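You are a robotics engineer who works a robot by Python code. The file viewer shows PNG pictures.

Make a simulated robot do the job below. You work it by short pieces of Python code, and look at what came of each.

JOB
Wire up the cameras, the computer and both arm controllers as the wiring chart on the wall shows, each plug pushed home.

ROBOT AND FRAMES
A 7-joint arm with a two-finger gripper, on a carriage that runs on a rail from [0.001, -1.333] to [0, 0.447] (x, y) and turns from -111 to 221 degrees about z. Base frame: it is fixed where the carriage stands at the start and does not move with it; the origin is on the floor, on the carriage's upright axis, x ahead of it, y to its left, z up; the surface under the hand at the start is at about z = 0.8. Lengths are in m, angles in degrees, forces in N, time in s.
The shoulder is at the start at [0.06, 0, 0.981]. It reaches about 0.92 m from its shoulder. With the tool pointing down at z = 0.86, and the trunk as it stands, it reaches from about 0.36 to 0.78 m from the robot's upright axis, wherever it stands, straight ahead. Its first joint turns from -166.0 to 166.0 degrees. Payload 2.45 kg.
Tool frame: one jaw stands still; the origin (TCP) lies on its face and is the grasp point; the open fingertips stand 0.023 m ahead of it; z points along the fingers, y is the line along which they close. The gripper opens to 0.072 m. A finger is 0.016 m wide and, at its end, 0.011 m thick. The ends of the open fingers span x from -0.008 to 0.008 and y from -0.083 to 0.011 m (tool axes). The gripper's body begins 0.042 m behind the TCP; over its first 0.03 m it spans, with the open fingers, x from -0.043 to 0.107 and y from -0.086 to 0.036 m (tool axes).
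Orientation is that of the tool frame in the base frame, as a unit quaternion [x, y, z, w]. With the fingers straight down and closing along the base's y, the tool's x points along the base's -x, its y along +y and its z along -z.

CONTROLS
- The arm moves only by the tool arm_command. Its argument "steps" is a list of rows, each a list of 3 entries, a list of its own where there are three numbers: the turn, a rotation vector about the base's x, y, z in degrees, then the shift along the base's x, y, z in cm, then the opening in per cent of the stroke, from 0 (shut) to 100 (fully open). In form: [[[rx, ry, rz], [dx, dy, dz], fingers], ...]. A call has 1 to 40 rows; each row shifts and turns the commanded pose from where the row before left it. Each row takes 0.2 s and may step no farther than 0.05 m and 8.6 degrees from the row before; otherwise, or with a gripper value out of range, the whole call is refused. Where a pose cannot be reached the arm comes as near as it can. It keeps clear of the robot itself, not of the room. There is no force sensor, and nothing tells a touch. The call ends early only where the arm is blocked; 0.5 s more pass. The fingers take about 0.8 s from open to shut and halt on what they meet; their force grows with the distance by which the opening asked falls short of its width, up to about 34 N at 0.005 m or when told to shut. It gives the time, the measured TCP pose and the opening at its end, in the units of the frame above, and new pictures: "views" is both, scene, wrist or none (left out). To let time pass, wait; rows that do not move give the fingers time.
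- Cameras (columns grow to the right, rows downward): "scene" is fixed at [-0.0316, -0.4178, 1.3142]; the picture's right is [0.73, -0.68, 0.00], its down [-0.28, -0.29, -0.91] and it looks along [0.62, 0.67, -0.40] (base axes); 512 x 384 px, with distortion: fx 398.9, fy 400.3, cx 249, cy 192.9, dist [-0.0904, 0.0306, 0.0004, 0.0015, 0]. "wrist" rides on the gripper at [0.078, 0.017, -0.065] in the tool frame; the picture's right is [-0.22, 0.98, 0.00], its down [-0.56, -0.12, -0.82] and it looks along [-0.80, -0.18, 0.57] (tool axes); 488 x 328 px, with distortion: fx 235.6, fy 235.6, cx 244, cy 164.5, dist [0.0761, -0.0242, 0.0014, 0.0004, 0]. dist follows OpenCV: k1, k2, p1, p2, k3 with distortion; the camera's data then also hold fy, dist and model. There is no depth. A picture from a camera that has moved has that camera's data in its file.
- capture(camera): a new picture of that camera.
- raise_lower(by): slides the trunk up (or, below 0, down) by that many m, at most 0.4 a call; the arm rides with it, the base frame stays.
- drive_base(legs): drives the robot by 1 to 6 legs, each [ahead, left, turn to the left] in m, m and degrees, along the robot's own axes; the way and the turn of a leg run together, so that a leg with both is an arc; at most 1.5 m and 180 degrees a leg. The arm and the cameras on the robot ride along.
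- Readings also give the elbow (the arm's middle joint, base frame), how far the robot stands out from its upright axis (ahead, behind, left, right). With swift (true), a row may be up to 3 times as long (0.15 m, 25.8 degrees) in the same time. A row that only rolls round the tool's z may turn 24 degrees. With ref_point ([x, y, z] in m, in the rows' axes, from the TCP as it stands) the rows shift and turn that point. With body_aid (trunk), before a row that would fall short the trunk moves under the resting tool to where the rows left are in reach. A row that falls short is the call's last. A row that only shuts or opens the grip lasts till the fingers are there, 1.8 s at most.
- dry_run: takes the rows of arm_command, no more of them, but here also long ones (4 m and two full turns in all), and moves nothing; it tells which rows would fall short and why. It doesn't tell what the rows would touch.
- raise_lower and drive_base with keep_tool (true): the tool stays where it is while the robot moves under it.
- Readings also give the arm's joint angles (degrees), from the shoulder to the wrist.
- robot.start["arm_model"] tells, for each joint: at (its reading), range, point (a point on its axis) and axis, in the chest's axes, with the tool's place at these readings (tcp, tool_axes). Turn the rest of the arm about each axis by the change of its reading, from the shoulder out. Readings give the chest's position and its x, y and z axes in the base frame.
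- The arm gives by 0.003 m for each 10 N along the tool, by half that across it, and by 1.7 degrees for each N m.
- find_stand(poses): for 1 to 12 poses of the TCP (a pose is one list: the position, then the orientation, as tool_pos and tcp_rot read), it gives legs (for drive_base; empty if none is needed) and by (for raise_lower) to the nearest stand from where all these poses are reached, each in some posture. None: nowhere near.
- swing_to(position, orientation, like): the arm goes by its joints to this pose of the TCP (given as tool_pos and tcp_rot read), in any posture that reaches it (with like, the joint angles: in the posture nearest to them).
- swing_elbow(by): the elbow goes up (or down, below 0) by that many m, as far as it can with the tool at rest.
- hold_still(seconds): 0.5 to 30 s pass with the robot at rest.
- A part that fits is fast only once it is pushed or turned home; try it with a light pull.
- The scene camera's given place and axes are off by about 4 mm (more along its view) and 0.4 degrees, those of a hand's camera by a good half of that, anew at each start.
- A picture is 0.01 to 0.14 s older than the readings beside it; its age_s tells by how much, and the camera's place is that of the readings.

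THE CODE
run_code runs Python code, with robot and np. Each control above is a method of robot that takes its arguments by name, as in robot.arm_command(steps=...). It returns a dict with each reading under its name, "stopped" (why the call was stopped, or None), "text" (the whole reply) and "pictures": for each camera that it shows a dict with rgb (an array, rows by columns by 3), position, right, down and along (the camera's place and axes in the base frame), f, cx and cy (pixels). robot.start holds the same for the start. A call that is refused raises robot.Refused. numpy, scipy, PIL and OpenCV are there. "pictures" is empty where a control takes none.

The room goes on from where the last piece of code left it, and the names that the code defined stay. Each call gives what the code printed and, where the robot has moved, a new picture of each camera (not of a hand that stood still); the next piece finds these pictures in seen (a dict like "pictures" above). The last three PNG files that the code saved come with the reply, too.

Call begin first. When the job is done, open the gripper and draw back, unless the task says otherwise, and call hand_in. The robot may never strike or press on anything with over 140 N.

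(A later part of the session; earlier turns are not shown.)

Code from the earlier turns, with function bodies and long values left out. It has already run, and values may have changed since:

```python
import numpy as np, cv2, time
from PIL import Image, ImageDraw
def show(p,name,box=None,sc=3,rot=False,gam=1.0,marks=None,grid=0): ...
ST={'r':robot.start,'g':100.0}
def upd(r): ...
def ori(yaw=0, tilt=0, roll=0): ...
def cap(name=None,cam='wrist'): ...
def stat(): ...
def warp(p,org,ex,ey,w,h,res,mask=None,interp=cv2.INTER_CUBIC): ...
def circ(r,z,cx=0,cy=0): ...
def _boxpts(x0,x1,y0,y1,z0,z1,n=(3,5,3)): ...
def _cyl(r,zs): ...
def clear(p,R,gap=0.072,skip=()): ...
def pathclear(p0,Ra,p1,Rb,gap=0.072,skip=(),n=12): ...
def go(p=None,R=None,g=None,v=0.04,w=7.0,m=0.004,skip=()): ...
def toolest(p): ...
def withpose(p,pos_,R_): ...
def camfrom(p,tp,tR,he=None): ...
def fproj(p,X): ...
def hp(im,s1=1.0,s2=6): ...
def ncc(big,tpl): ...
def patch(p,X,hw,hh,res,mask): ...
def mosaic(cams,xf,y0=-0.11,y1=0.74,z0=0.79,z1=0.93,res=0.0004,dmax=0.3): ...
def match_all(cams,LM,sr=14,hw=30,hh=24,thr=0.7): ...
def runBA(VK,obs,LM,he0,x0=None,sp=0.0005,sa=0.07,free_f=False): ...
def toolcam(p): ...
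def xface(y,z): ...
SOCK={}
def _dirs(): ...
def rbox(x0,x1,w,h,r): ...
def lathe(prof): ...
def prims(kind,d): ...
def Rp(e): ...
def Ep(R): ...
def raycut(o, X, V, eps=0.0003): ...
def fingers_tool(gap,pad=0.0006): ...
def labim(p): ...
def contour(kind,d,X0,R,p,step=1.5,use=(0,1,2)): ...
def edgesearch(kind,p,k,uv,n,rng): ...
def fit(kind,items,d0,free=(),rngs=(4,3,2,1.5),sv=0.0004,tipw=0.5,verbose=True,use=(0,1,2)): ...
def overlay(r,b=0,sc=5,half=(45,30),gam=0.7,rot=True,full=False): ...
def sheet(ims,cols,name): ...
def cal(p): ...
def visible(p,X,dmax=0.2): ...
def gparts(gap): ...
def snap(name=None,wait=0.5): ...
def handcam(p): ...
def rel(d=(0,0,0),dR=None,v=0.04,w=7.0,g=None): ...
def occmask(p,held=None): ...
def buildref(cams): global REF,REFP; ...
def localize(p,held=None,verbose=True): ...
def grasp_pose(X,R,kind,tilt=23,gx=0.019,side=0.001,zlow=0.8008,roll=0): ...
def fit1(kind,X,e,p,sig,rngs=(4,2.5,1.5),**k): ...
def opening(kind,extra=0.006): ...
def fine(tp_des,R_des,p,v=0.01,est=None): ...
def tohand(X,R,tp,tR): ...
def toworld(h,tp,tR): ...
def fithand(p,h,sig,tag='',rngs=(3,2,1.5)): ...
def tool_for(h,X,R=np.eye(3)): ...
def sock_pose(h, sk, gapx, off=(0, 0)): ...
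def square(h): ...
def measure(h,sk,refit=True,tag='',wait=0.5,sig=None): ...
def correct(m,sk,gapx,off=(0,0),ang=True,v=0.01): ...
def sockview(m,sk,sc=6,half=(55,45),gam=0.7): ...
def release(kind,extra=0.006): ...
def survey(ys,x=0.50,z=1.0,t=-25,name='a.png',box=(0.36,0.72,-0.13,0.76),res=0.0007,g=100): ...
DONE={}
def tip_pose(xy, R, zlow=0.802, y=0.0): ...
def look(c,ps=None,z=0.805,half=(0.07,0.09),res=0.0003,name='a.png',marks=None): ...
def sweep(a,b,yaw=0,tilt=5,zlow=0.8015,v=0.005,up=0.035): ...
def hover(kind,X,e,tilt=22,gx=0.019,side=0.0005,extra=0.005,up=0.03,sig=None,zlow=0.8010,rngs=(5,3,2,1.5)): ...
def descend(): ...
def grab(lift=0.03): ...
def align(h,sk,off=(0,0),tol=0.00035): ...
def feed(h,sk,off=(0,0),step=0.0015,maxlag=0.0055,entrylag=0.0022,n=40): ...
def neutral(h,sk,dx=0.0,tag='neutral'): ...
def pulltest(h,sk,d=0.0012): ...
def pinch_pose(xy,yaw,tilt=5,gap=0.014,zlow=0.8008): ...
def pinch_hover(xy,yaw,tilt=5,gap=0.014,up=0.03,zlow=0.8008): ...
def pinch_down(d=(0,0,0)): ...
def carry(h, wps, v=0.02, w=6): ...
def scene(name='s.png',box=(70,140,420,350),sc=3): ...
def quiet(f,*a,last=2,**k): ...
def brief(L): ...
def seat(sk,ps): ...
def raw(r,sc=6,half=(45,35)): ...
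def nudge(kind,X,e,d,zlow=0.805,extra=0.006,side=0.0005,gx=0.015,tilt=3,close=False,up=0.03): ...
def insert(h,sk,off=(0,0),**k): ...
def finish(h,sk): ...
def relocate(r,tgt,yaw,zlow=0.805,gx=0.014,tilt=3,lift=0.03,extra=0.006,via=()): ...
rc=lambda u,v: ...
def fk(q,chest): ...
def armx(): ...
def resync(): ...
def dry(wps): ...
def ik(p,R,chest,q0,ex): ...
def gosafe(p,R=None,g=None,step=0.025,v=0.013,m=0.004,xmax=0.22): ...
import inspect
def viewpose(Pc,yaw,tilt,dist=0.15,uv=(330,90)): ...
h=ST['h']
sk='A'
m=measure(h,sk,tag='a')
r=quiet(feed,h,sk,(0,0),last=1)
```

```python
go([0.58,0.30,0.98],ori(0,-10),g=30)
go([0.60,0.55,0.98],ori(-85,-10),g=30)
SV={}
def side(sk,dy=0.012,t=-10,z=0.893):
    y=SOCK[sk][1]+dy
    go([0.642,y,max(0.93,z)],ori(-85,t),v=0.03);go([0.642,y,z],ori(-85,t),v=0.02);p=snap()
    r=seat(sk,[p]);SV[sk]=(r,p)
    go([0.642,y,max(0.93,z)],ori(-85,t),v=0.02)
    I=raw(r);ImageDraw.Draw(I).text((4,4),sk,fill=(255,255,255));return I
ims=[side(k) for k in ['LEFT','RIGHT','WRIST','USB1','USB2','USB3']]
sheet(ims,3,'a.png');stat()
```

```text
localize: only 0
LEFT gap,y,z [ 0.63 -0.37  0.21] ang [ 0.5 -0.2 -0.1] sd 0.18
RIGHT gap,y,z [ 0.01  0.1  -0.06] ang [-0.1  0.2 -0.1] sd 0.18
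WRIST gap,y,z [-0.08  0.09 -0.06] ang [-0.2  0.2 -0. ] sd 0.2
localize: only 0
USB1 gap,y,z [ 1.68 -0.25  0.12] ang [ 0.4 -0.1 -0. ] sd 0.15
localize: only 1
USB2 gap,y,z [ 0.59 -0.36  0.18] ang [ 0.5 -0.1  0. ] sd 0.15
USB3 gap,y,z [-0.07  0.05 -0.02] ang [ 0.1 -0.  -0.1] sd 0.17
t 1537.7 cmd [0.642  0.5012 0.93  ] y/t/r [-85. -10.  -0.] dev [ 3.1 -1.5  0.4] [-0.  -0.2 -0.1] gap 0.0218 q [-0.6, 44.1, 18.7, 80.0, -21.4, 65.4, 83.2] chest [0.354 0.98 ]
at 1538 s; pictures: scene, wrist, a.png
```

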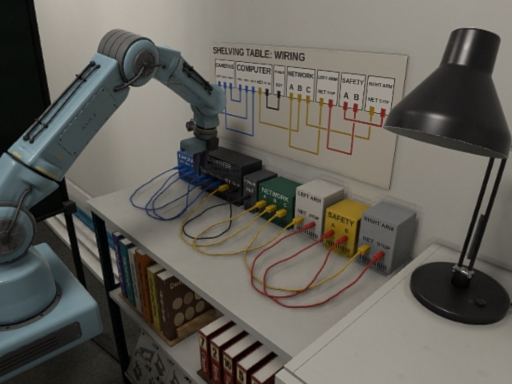

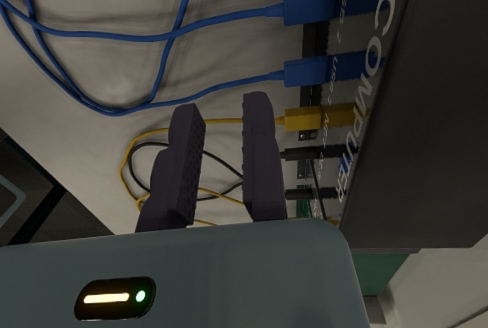

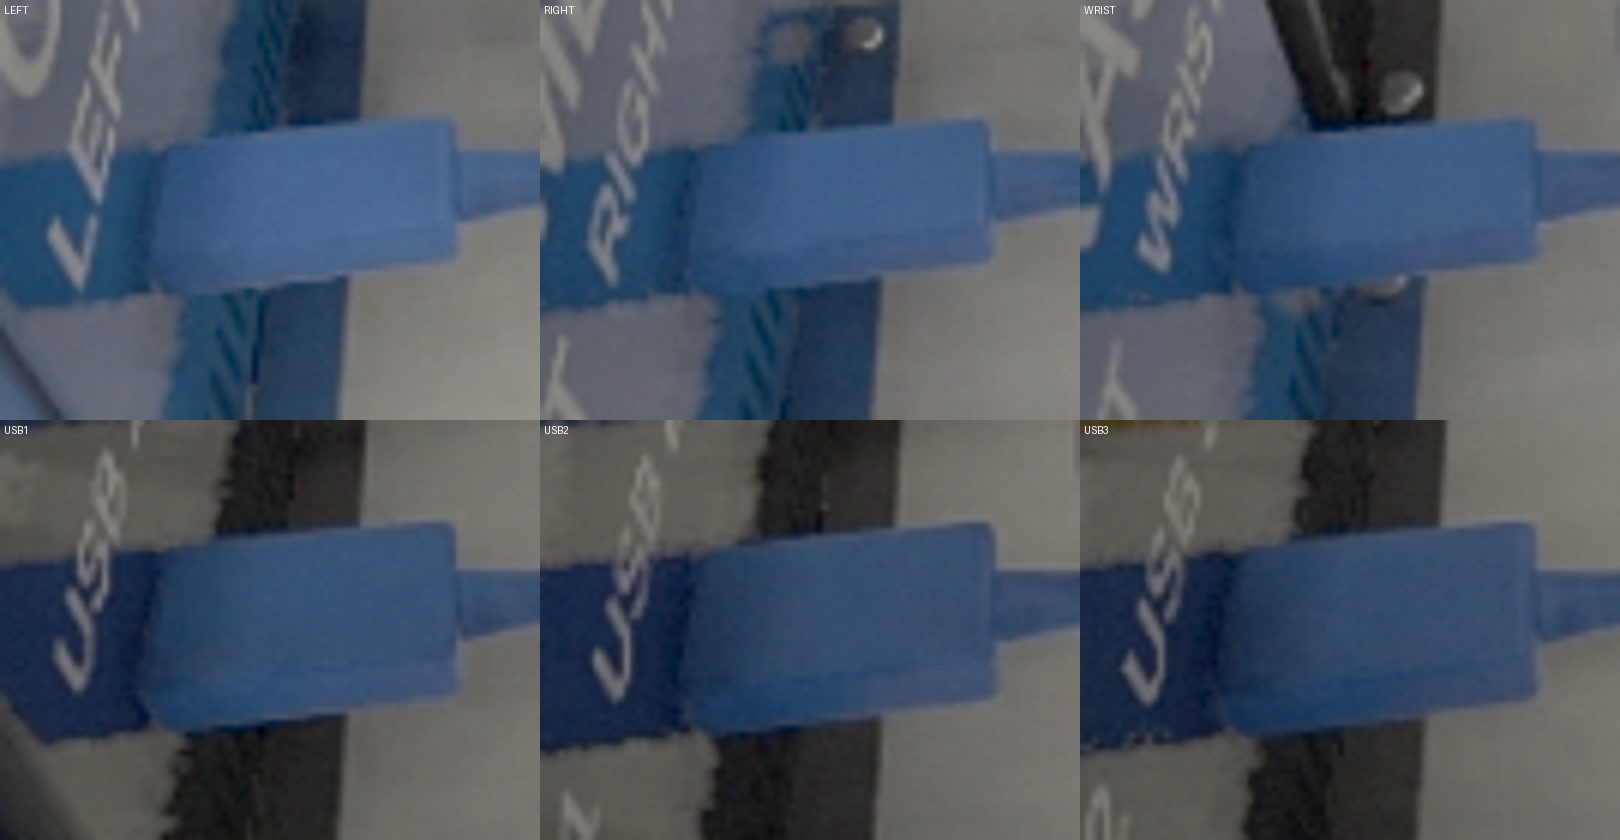

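```python
ims=[side(k,z=0.90) for k in ['CNET','DC','OUT','A','B','C']]
sheet(ims,3,'a.png');stat()
```

```text
CNET gap,y,z [ 0.01 -0.09  0.06] ang [0.3 0.  0. ] sd 0.12
localize: only 1
DC gap,y,z [ 0.43 -0.56  0.29] ang [ 1.7 -0.9 -0. ] sd 0.31
localize: only 0
OUT gap,y,z [ 0.35 -0.54  0.28] ang [ 0.6 -0.2  0.1] sd 0.21
localize: only 0
A gap,y,z [ 0.19 -0.62  0.3 ] ang [ 1.1 -0.3 -0.3] sd 0.14
localize: only 2
B gap,y,z [ 0.64 -0.7   0.32] ang [ 1.  -0.3 -0.4] sd 0.13
localize: only 2
C gap,y,z [ 0.75 -0.39  0.19] ang [ 0.5 -0.1 -0.1] sd 0.11
t 1555.8 cmd [0.642  0.2268 0.93  ] y/t/r [-85. -10.  -0.] dev [ 0.3 -1.6 -1.7] [-0.  -0.2 -0.3] gap 0.0218 q [25.5, 45.4, 18.8, 77.5, -24.3, 72.5, 55.1] chest [0.353 0.982]
at 1556 s; pictures: scene, wrist, a.png
```

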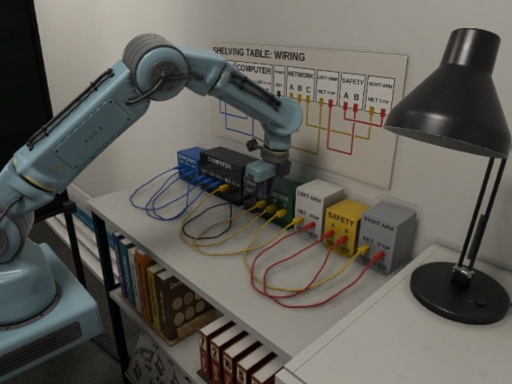

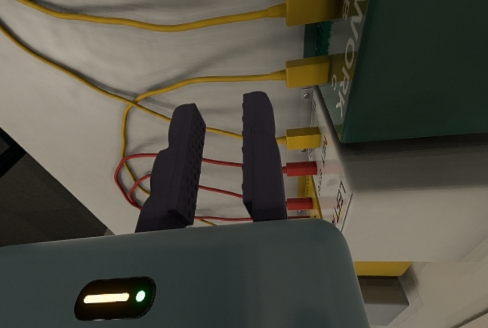

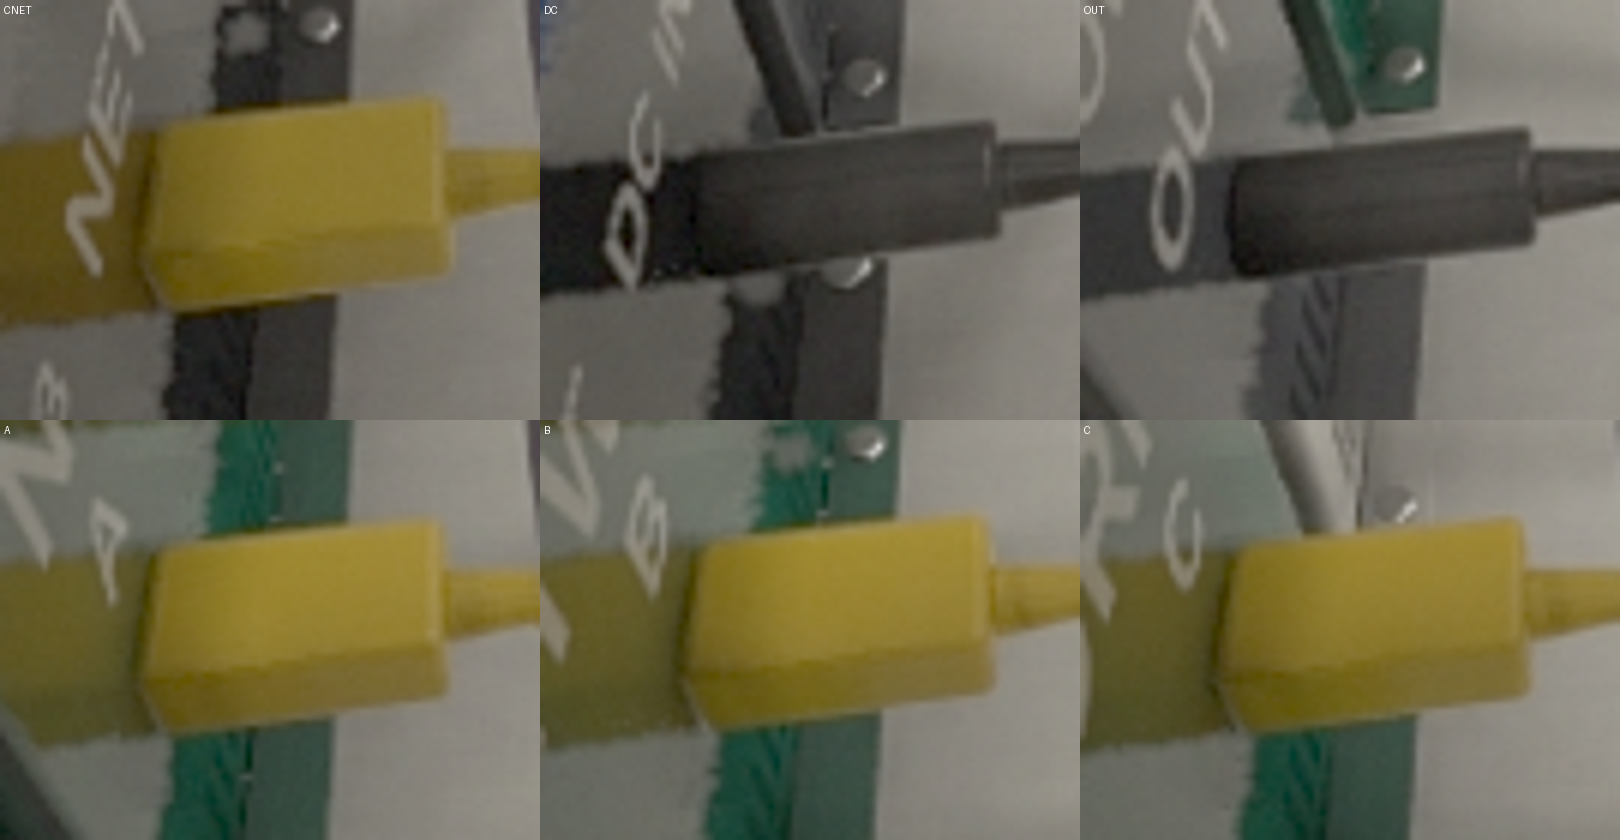

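```python
print({k:SOCK[k][1] for k in ['LNET','LSTOP','SA','SB','RNET','RSTOP']})
ims=[side(k,z=0.90) for k in ['LNET','LSTOP','SA','SB']]
ims.append(side('RNET',dy=0.03,t=-5,z=0.90));ims.append(side('RSTOP',dy=0.055,t=-5,z=0.90))
sheet(ims,3,'a.png');stat()
```

```text
{'LNET': np.float64(0.15661689639091492), 'LSTOP': np.float64(0.11858007311820984), 'SA': np.float64(0.06075311452150345), 'SB': np.float64(0.022553831338882446), 'RNET': np.float64(-0.03553415462374687), 'RSTOP': np.float64(-0.07380569726228714)}
localize: only 0
LNET gap,y,z [ 1.27 -0.04 -0.04] ang [ 0.2  0.  -0.2] sd 0.12
LSTOP gap,y,z [-0.31 -0.1   0.06] ang [ 0.1 -0.1  0.1] sd 0.11
localize: only 1
SA gap,y,z [-0.4   0.09 -0.07] ang [-0.1  0.2  0. ] sd 0.2
SB gap,y,z [-0.51  0.03 -0.01] ang [ 0. -0. -0.] sd 0.2
localize: only 2
RNET gap,y,z [ 1.07 -0.03 -0.07] ang [-0.   0.3  0.1] sd 0.16
localize: only 0
RSTOP gap,y,z [ 0.07 -0.25  0.19] ang [ 0.3 -0.  -0. ] sd 0.15
t 1573.4 cmd [ 0.642  -0.0188  0.93  ] y/t/r [-85.  -5.  -0.] dev [ 0.3 -0.9 -0.9] [ 0.2  0.1 -0.1] gap 0.0218 q [37.5, 62.1, 13.3, 40.4, -37.4, 97.7, 25.6] chest [0.353 0.981]
at 1573 s; pictures: scene, wrist, a.png
```

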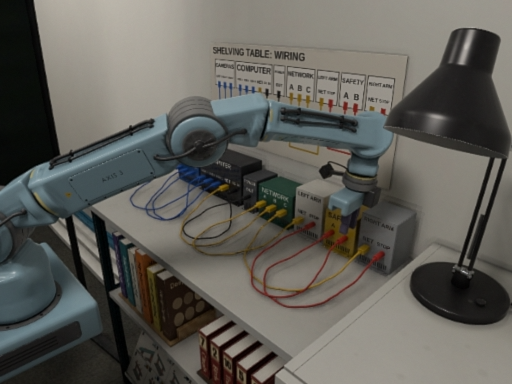

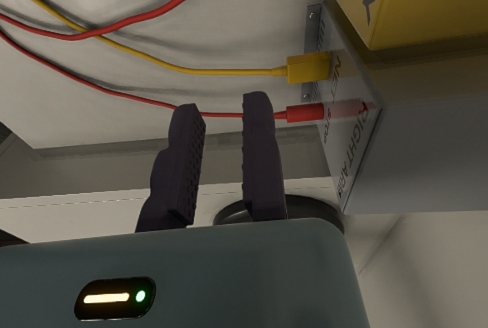

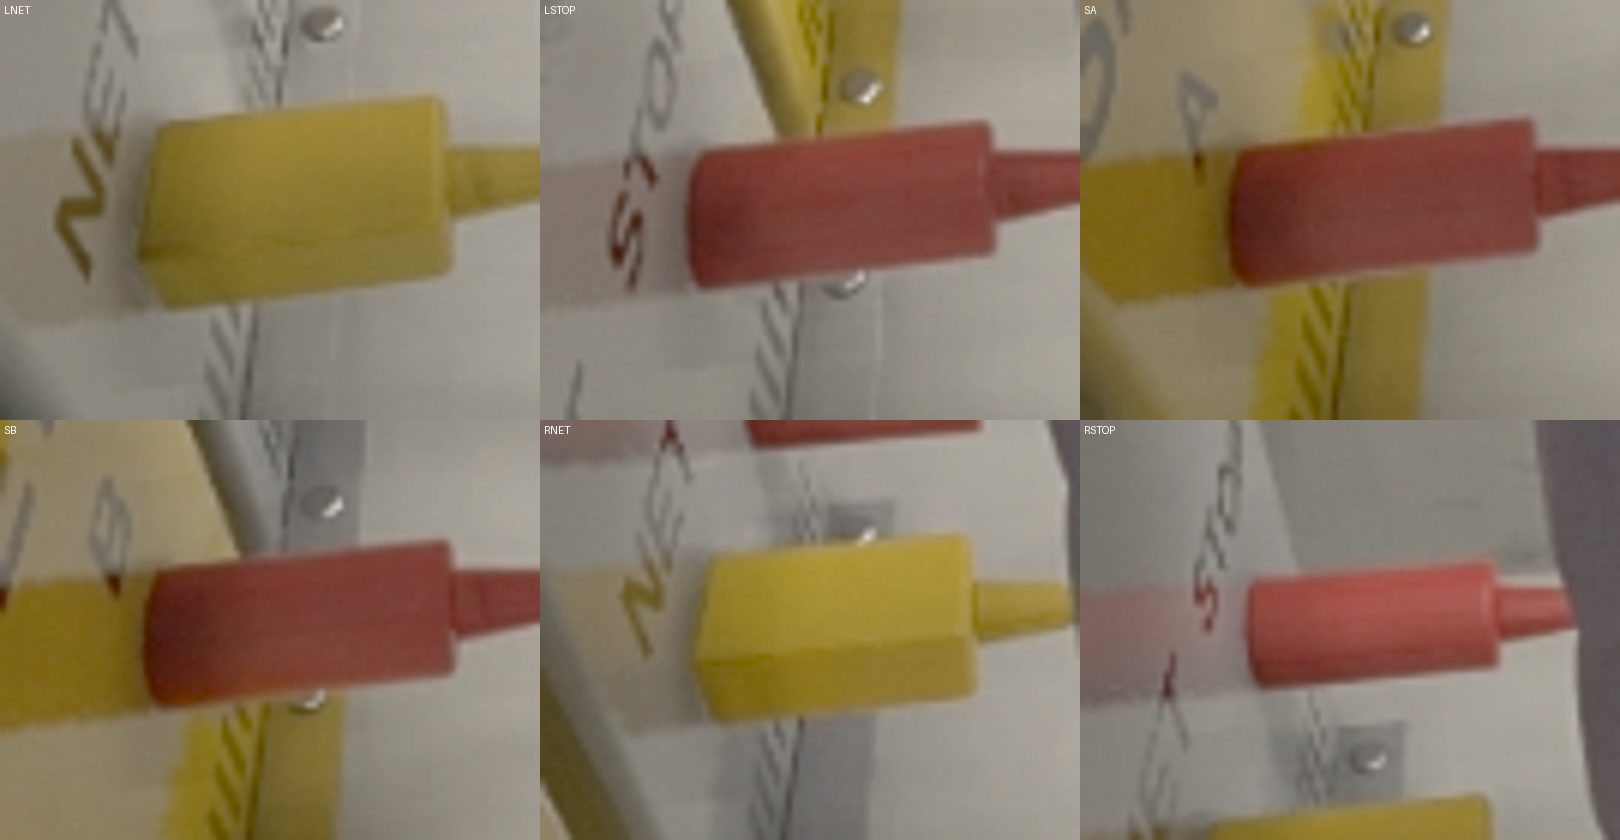

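```python
r=seat('LNET',[SV['LSTOP'][1]]);a=overlay(r);b=raw(r)
r=seat('LSTOP',[SV['LNET'][1]])
r=seat('RNET',[SV['SB'][1]]);c=raw(r)
r=seat('RSTOP',[SV['RNET'][1]])
r=seat('RNET',[SV['RSTOP'][1]])
for k in SV:
    tp,tR,n=localize(SV[k][1],verbose=False)
    print(k,n,np.round((tp-toolest(SV[k][1])[0])*1e3,2))
sheet([b,c],2,'a.png')
```

```text
LNET gap,y,z [-0.11 -0.13  0.  ] ang [ 0.3  0.2 -0. ] sd 0.1
localize: only 0
LSTOP gap,y,z [ 1.03  0.03 -0.02] ang [ 0.1 -0.1 -0.1] sd 0.14
RNET gap,y,z [ 0.24  0.   -0.03] ang [ 0.1 -0.1  0.1] sd 0.16
localize: only 2
RSTOP gap,y,z [ 0.46  0.18 -0.22] ang [-0.1  0.3  0.1] sd 0.17
localize: only 0
RNET gap,y,z [ 0.31 -0.6   0.32] ang [ 0.5 -0.  -0.2] sd 0.12
localize: only 0
LEFT 0 [0. 0. 0.]
RIGHT 3 [-0.36  1.74 -0.  ]
WRIST 3 [-0.6   1.3   0.02]
localize: only 0
USB1 0 [0. 0. 0.]
localize: only 1
USB2 0 [0. 0. 0.]
USB3 5 [-0.46  1.54  0.65]
CNET 5 [0.08 1.14 0.61]
localize: only 1
DC 0 [0. 0. 0.]
localize: only 0
OUT 0 [0. 0. 0.]
localize: only 0
A 0 [0. 0. 0.]
localize: only 2
B 0 [0. 0. 0.]
localize: only 2
C 0 [0. 0. 0.]
localize: only 0
LNET 0 [0. 0. 0.]
LSTOP 6 [-0.04  0.9   0.26]
localize: only 1
SA 0 [0. 0. 0.]
SB 3 [0.29 0.89 0.68]
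localize: only 2
RNET 0 [0. 0. 0.]
localize: only 0
RSTOP 0 [0. 0. 0.]
at 1573 s; pictures: a.png
```

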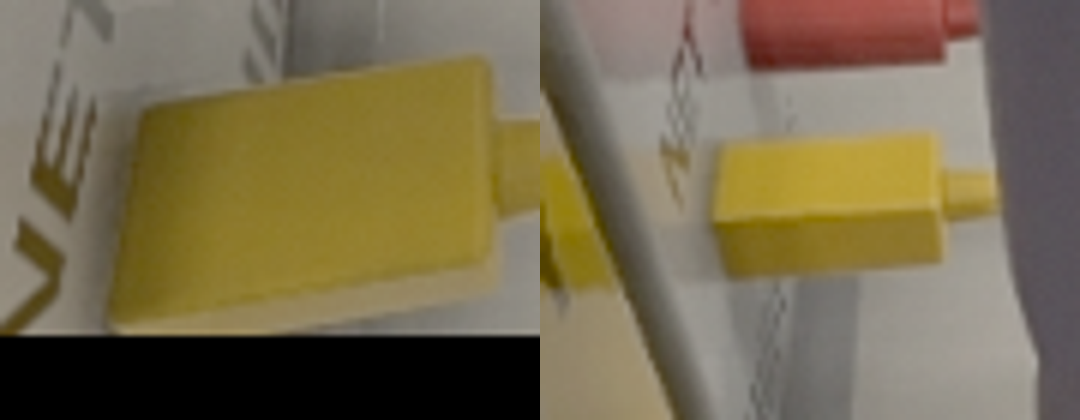

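```python
go([0.58,0.05,1.0],ori(-60,-5),g=30)
go([0.50,0.30,1.02],ori(0,0),g=100)
go([0.50,0.33,1.10],ori(0,10));pa=cal(snap())
go([0.45,0.33,1.02],ori(0,-15));pb=cal(snap())
go([0.42,0.33,1.10],ori(0,-10));stat()
ps=cap(None,'scene')
im,ok,_=warp(ps,[0.80,0.78,1.17],[0,-1,0],[0,0,-1],1500,560,0.00058)
Image.fromarray((255*(im/255.)**0.8).astype(np.uint8)).save('c.png')
im,ok,_=warp(pa,[0.80,0.78,1.17],[0,-1,0],[0,0,-1],1500,560,0.00058)
Image.fromarray((255*(im/255.)**0.7).astype(np.uint8)).save('d.png')
show(ps,'s.png',box=(70,140,420,350),sc=4,gam=0.8)
```

```text
t 1581.4 cmd [0.42 0.33 1.1 ] y/t/r [ -0. -10.   0.] dev [ 0.9 -1.  -1. ] [ 0.2  0.4 -0. ] gap 0.072 q [40.4, 8.4, 41.8, 108.3, -32.1, 90.5, -23.7] chest [0.354 0.981]
at 1581 s; pictures: scene, wrist, c.png, d.png, s.png
```

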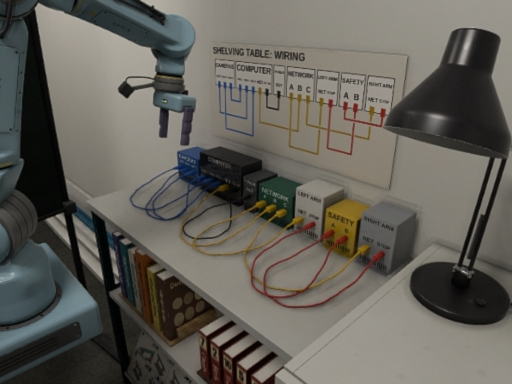

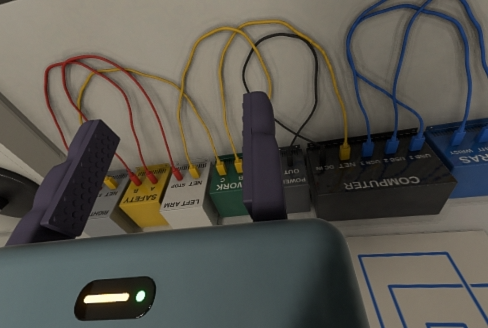

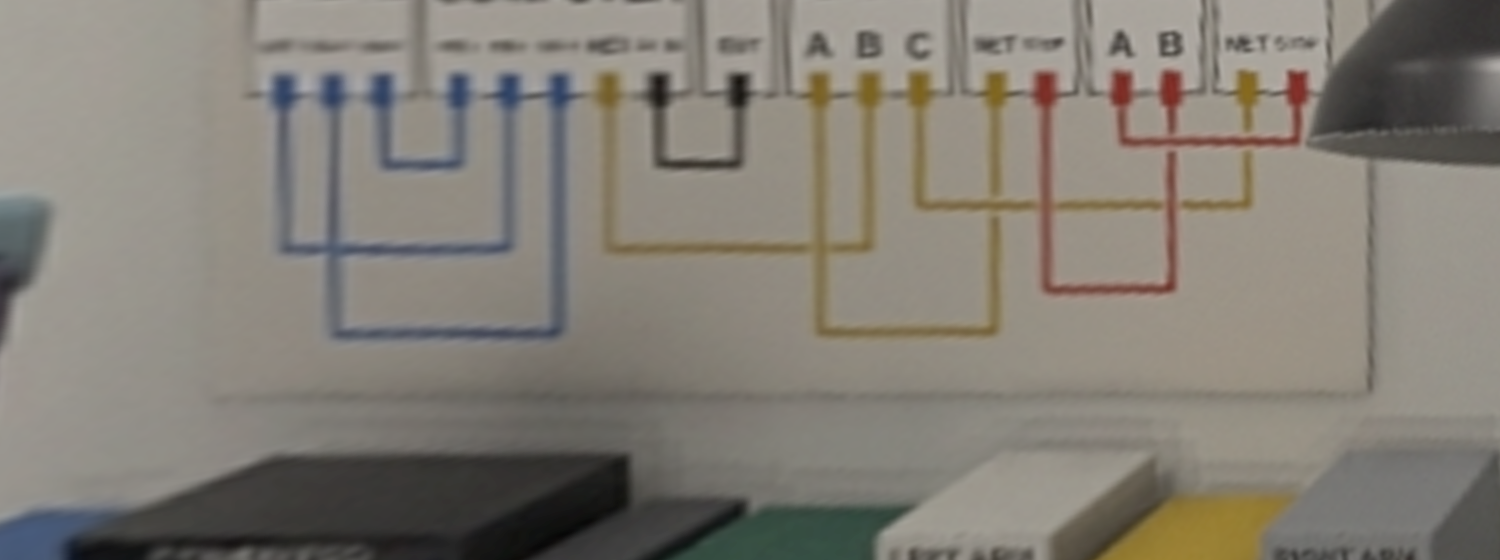

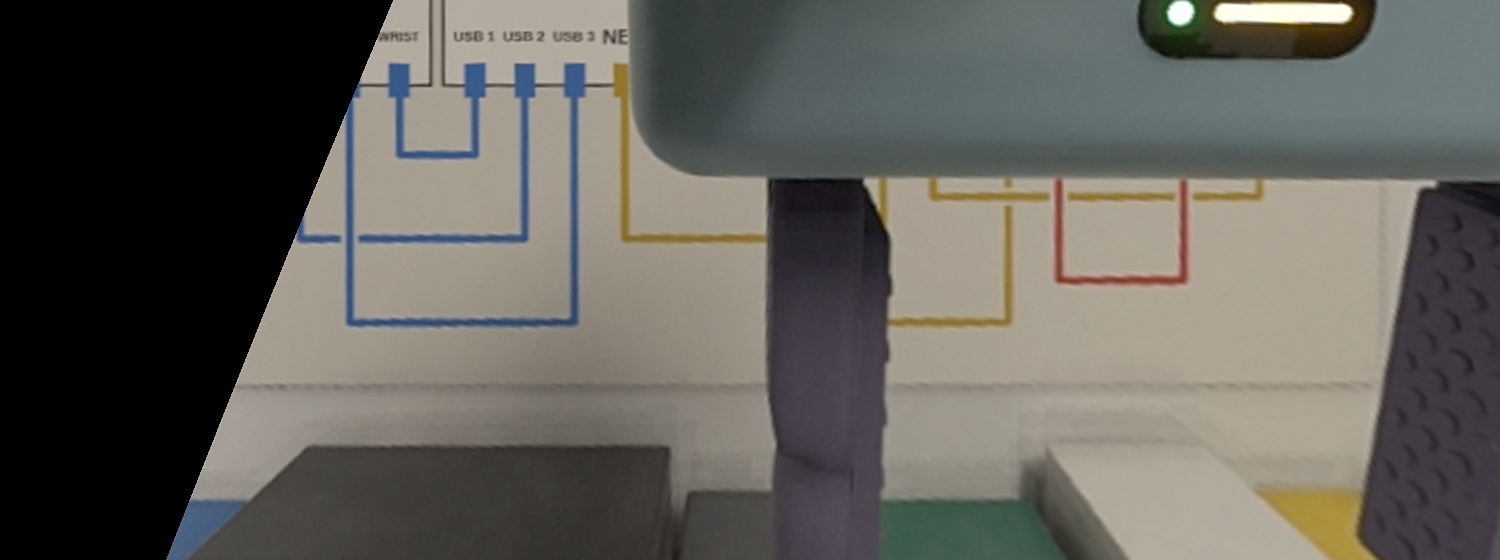

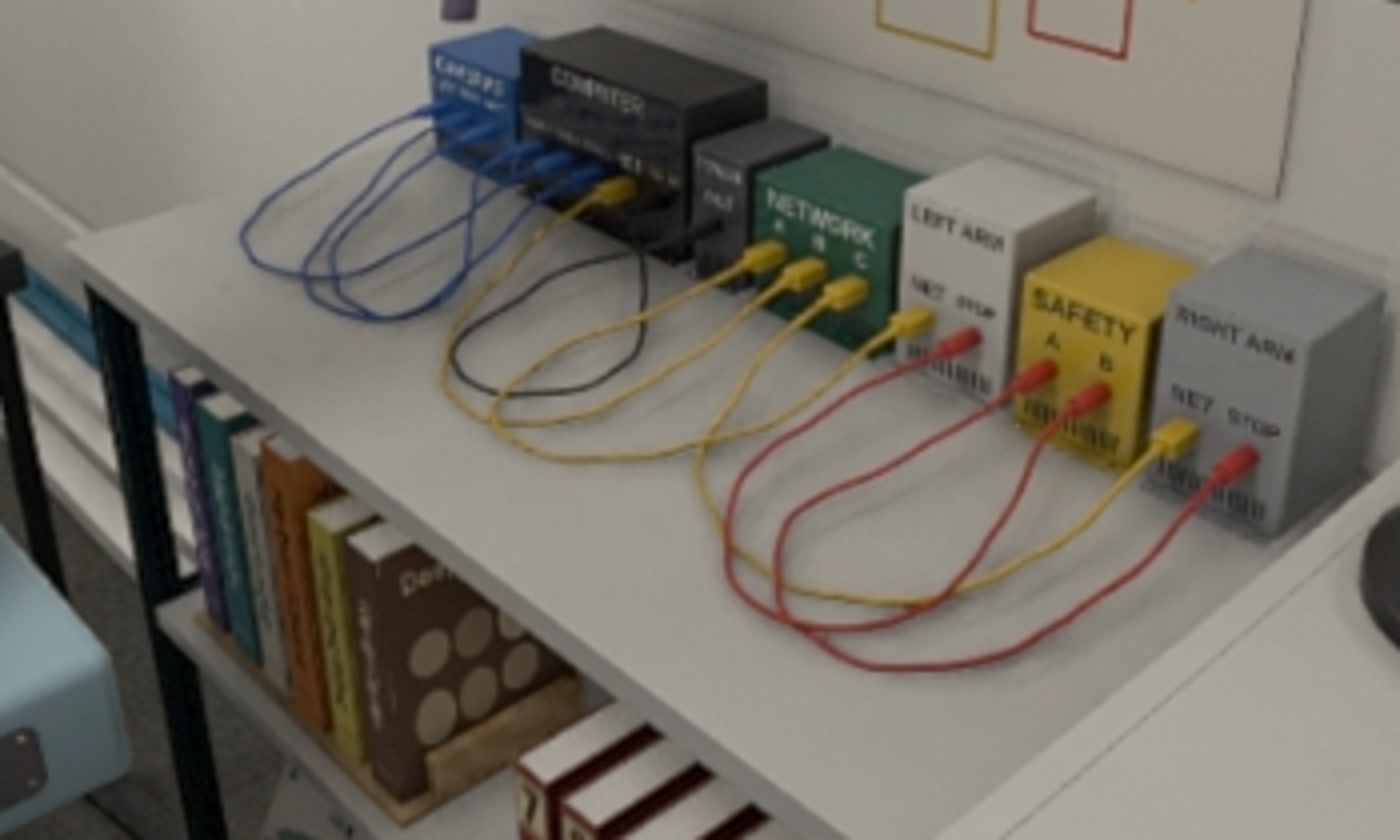

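```python
upd(robot.hold_still(seconds=3))
ps=cap(None,'scene');a=robot.start['pictures']['scene']['rgb'];b=ps['rgb']
d=np.abs(cv2.GaussianBlur(a,(3,3),0).astype(int)-cv2.GaussianBlur(b,(3,3),0).astype(int)).max(2)
Image.fromarray(np.hstack([a,b,np.repeat(np.clip(d*5,0,255).astype(np.uint8)[...,None],3,2)])).save('a.png');stat()
```

```text
t 1584.4 cmd [0.42 0.33 1.1 ] y/t/r [ -0. -10.   0.] dev [ 1.2 -1.1 -1.4] [ 0.2  0.4 -0. ] gap 0.072 q [40.4, 8.5, 41.8, 108.3, -32.2, 90.5, -23.7] chest [0.353 0.981]
at 1584 s; pictures: scene, wrist, a.png
```

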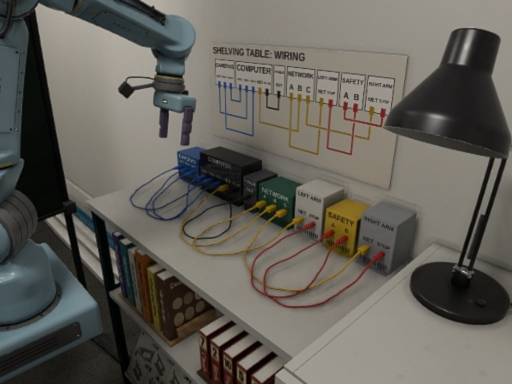

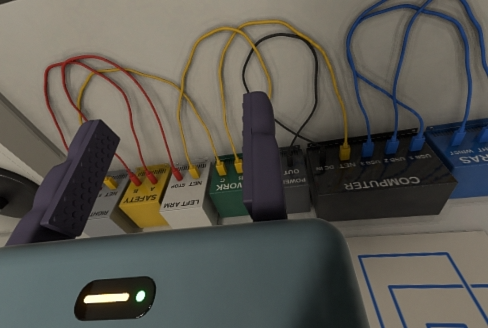

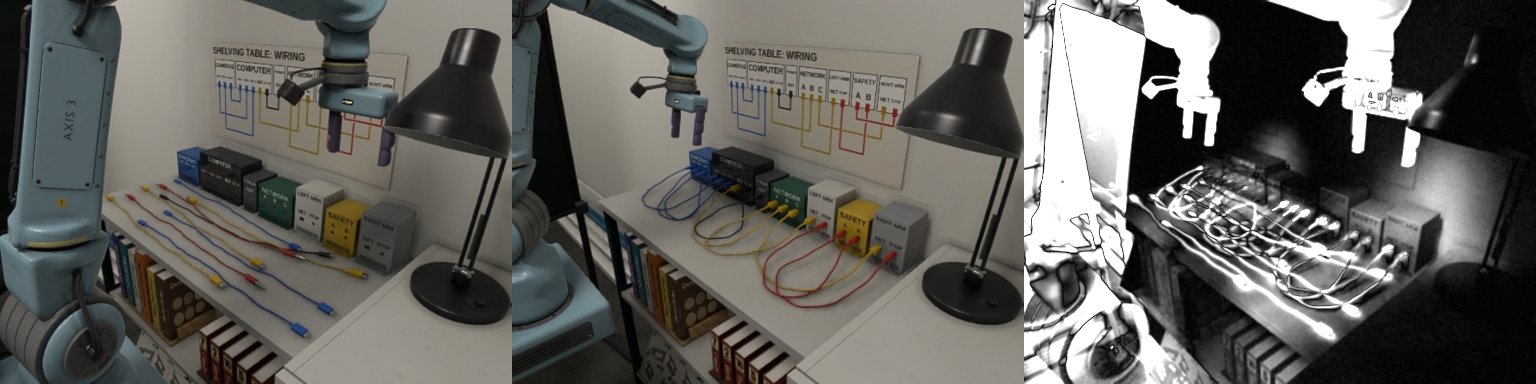

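Request:
hand_in()

```text
Handed in.
```

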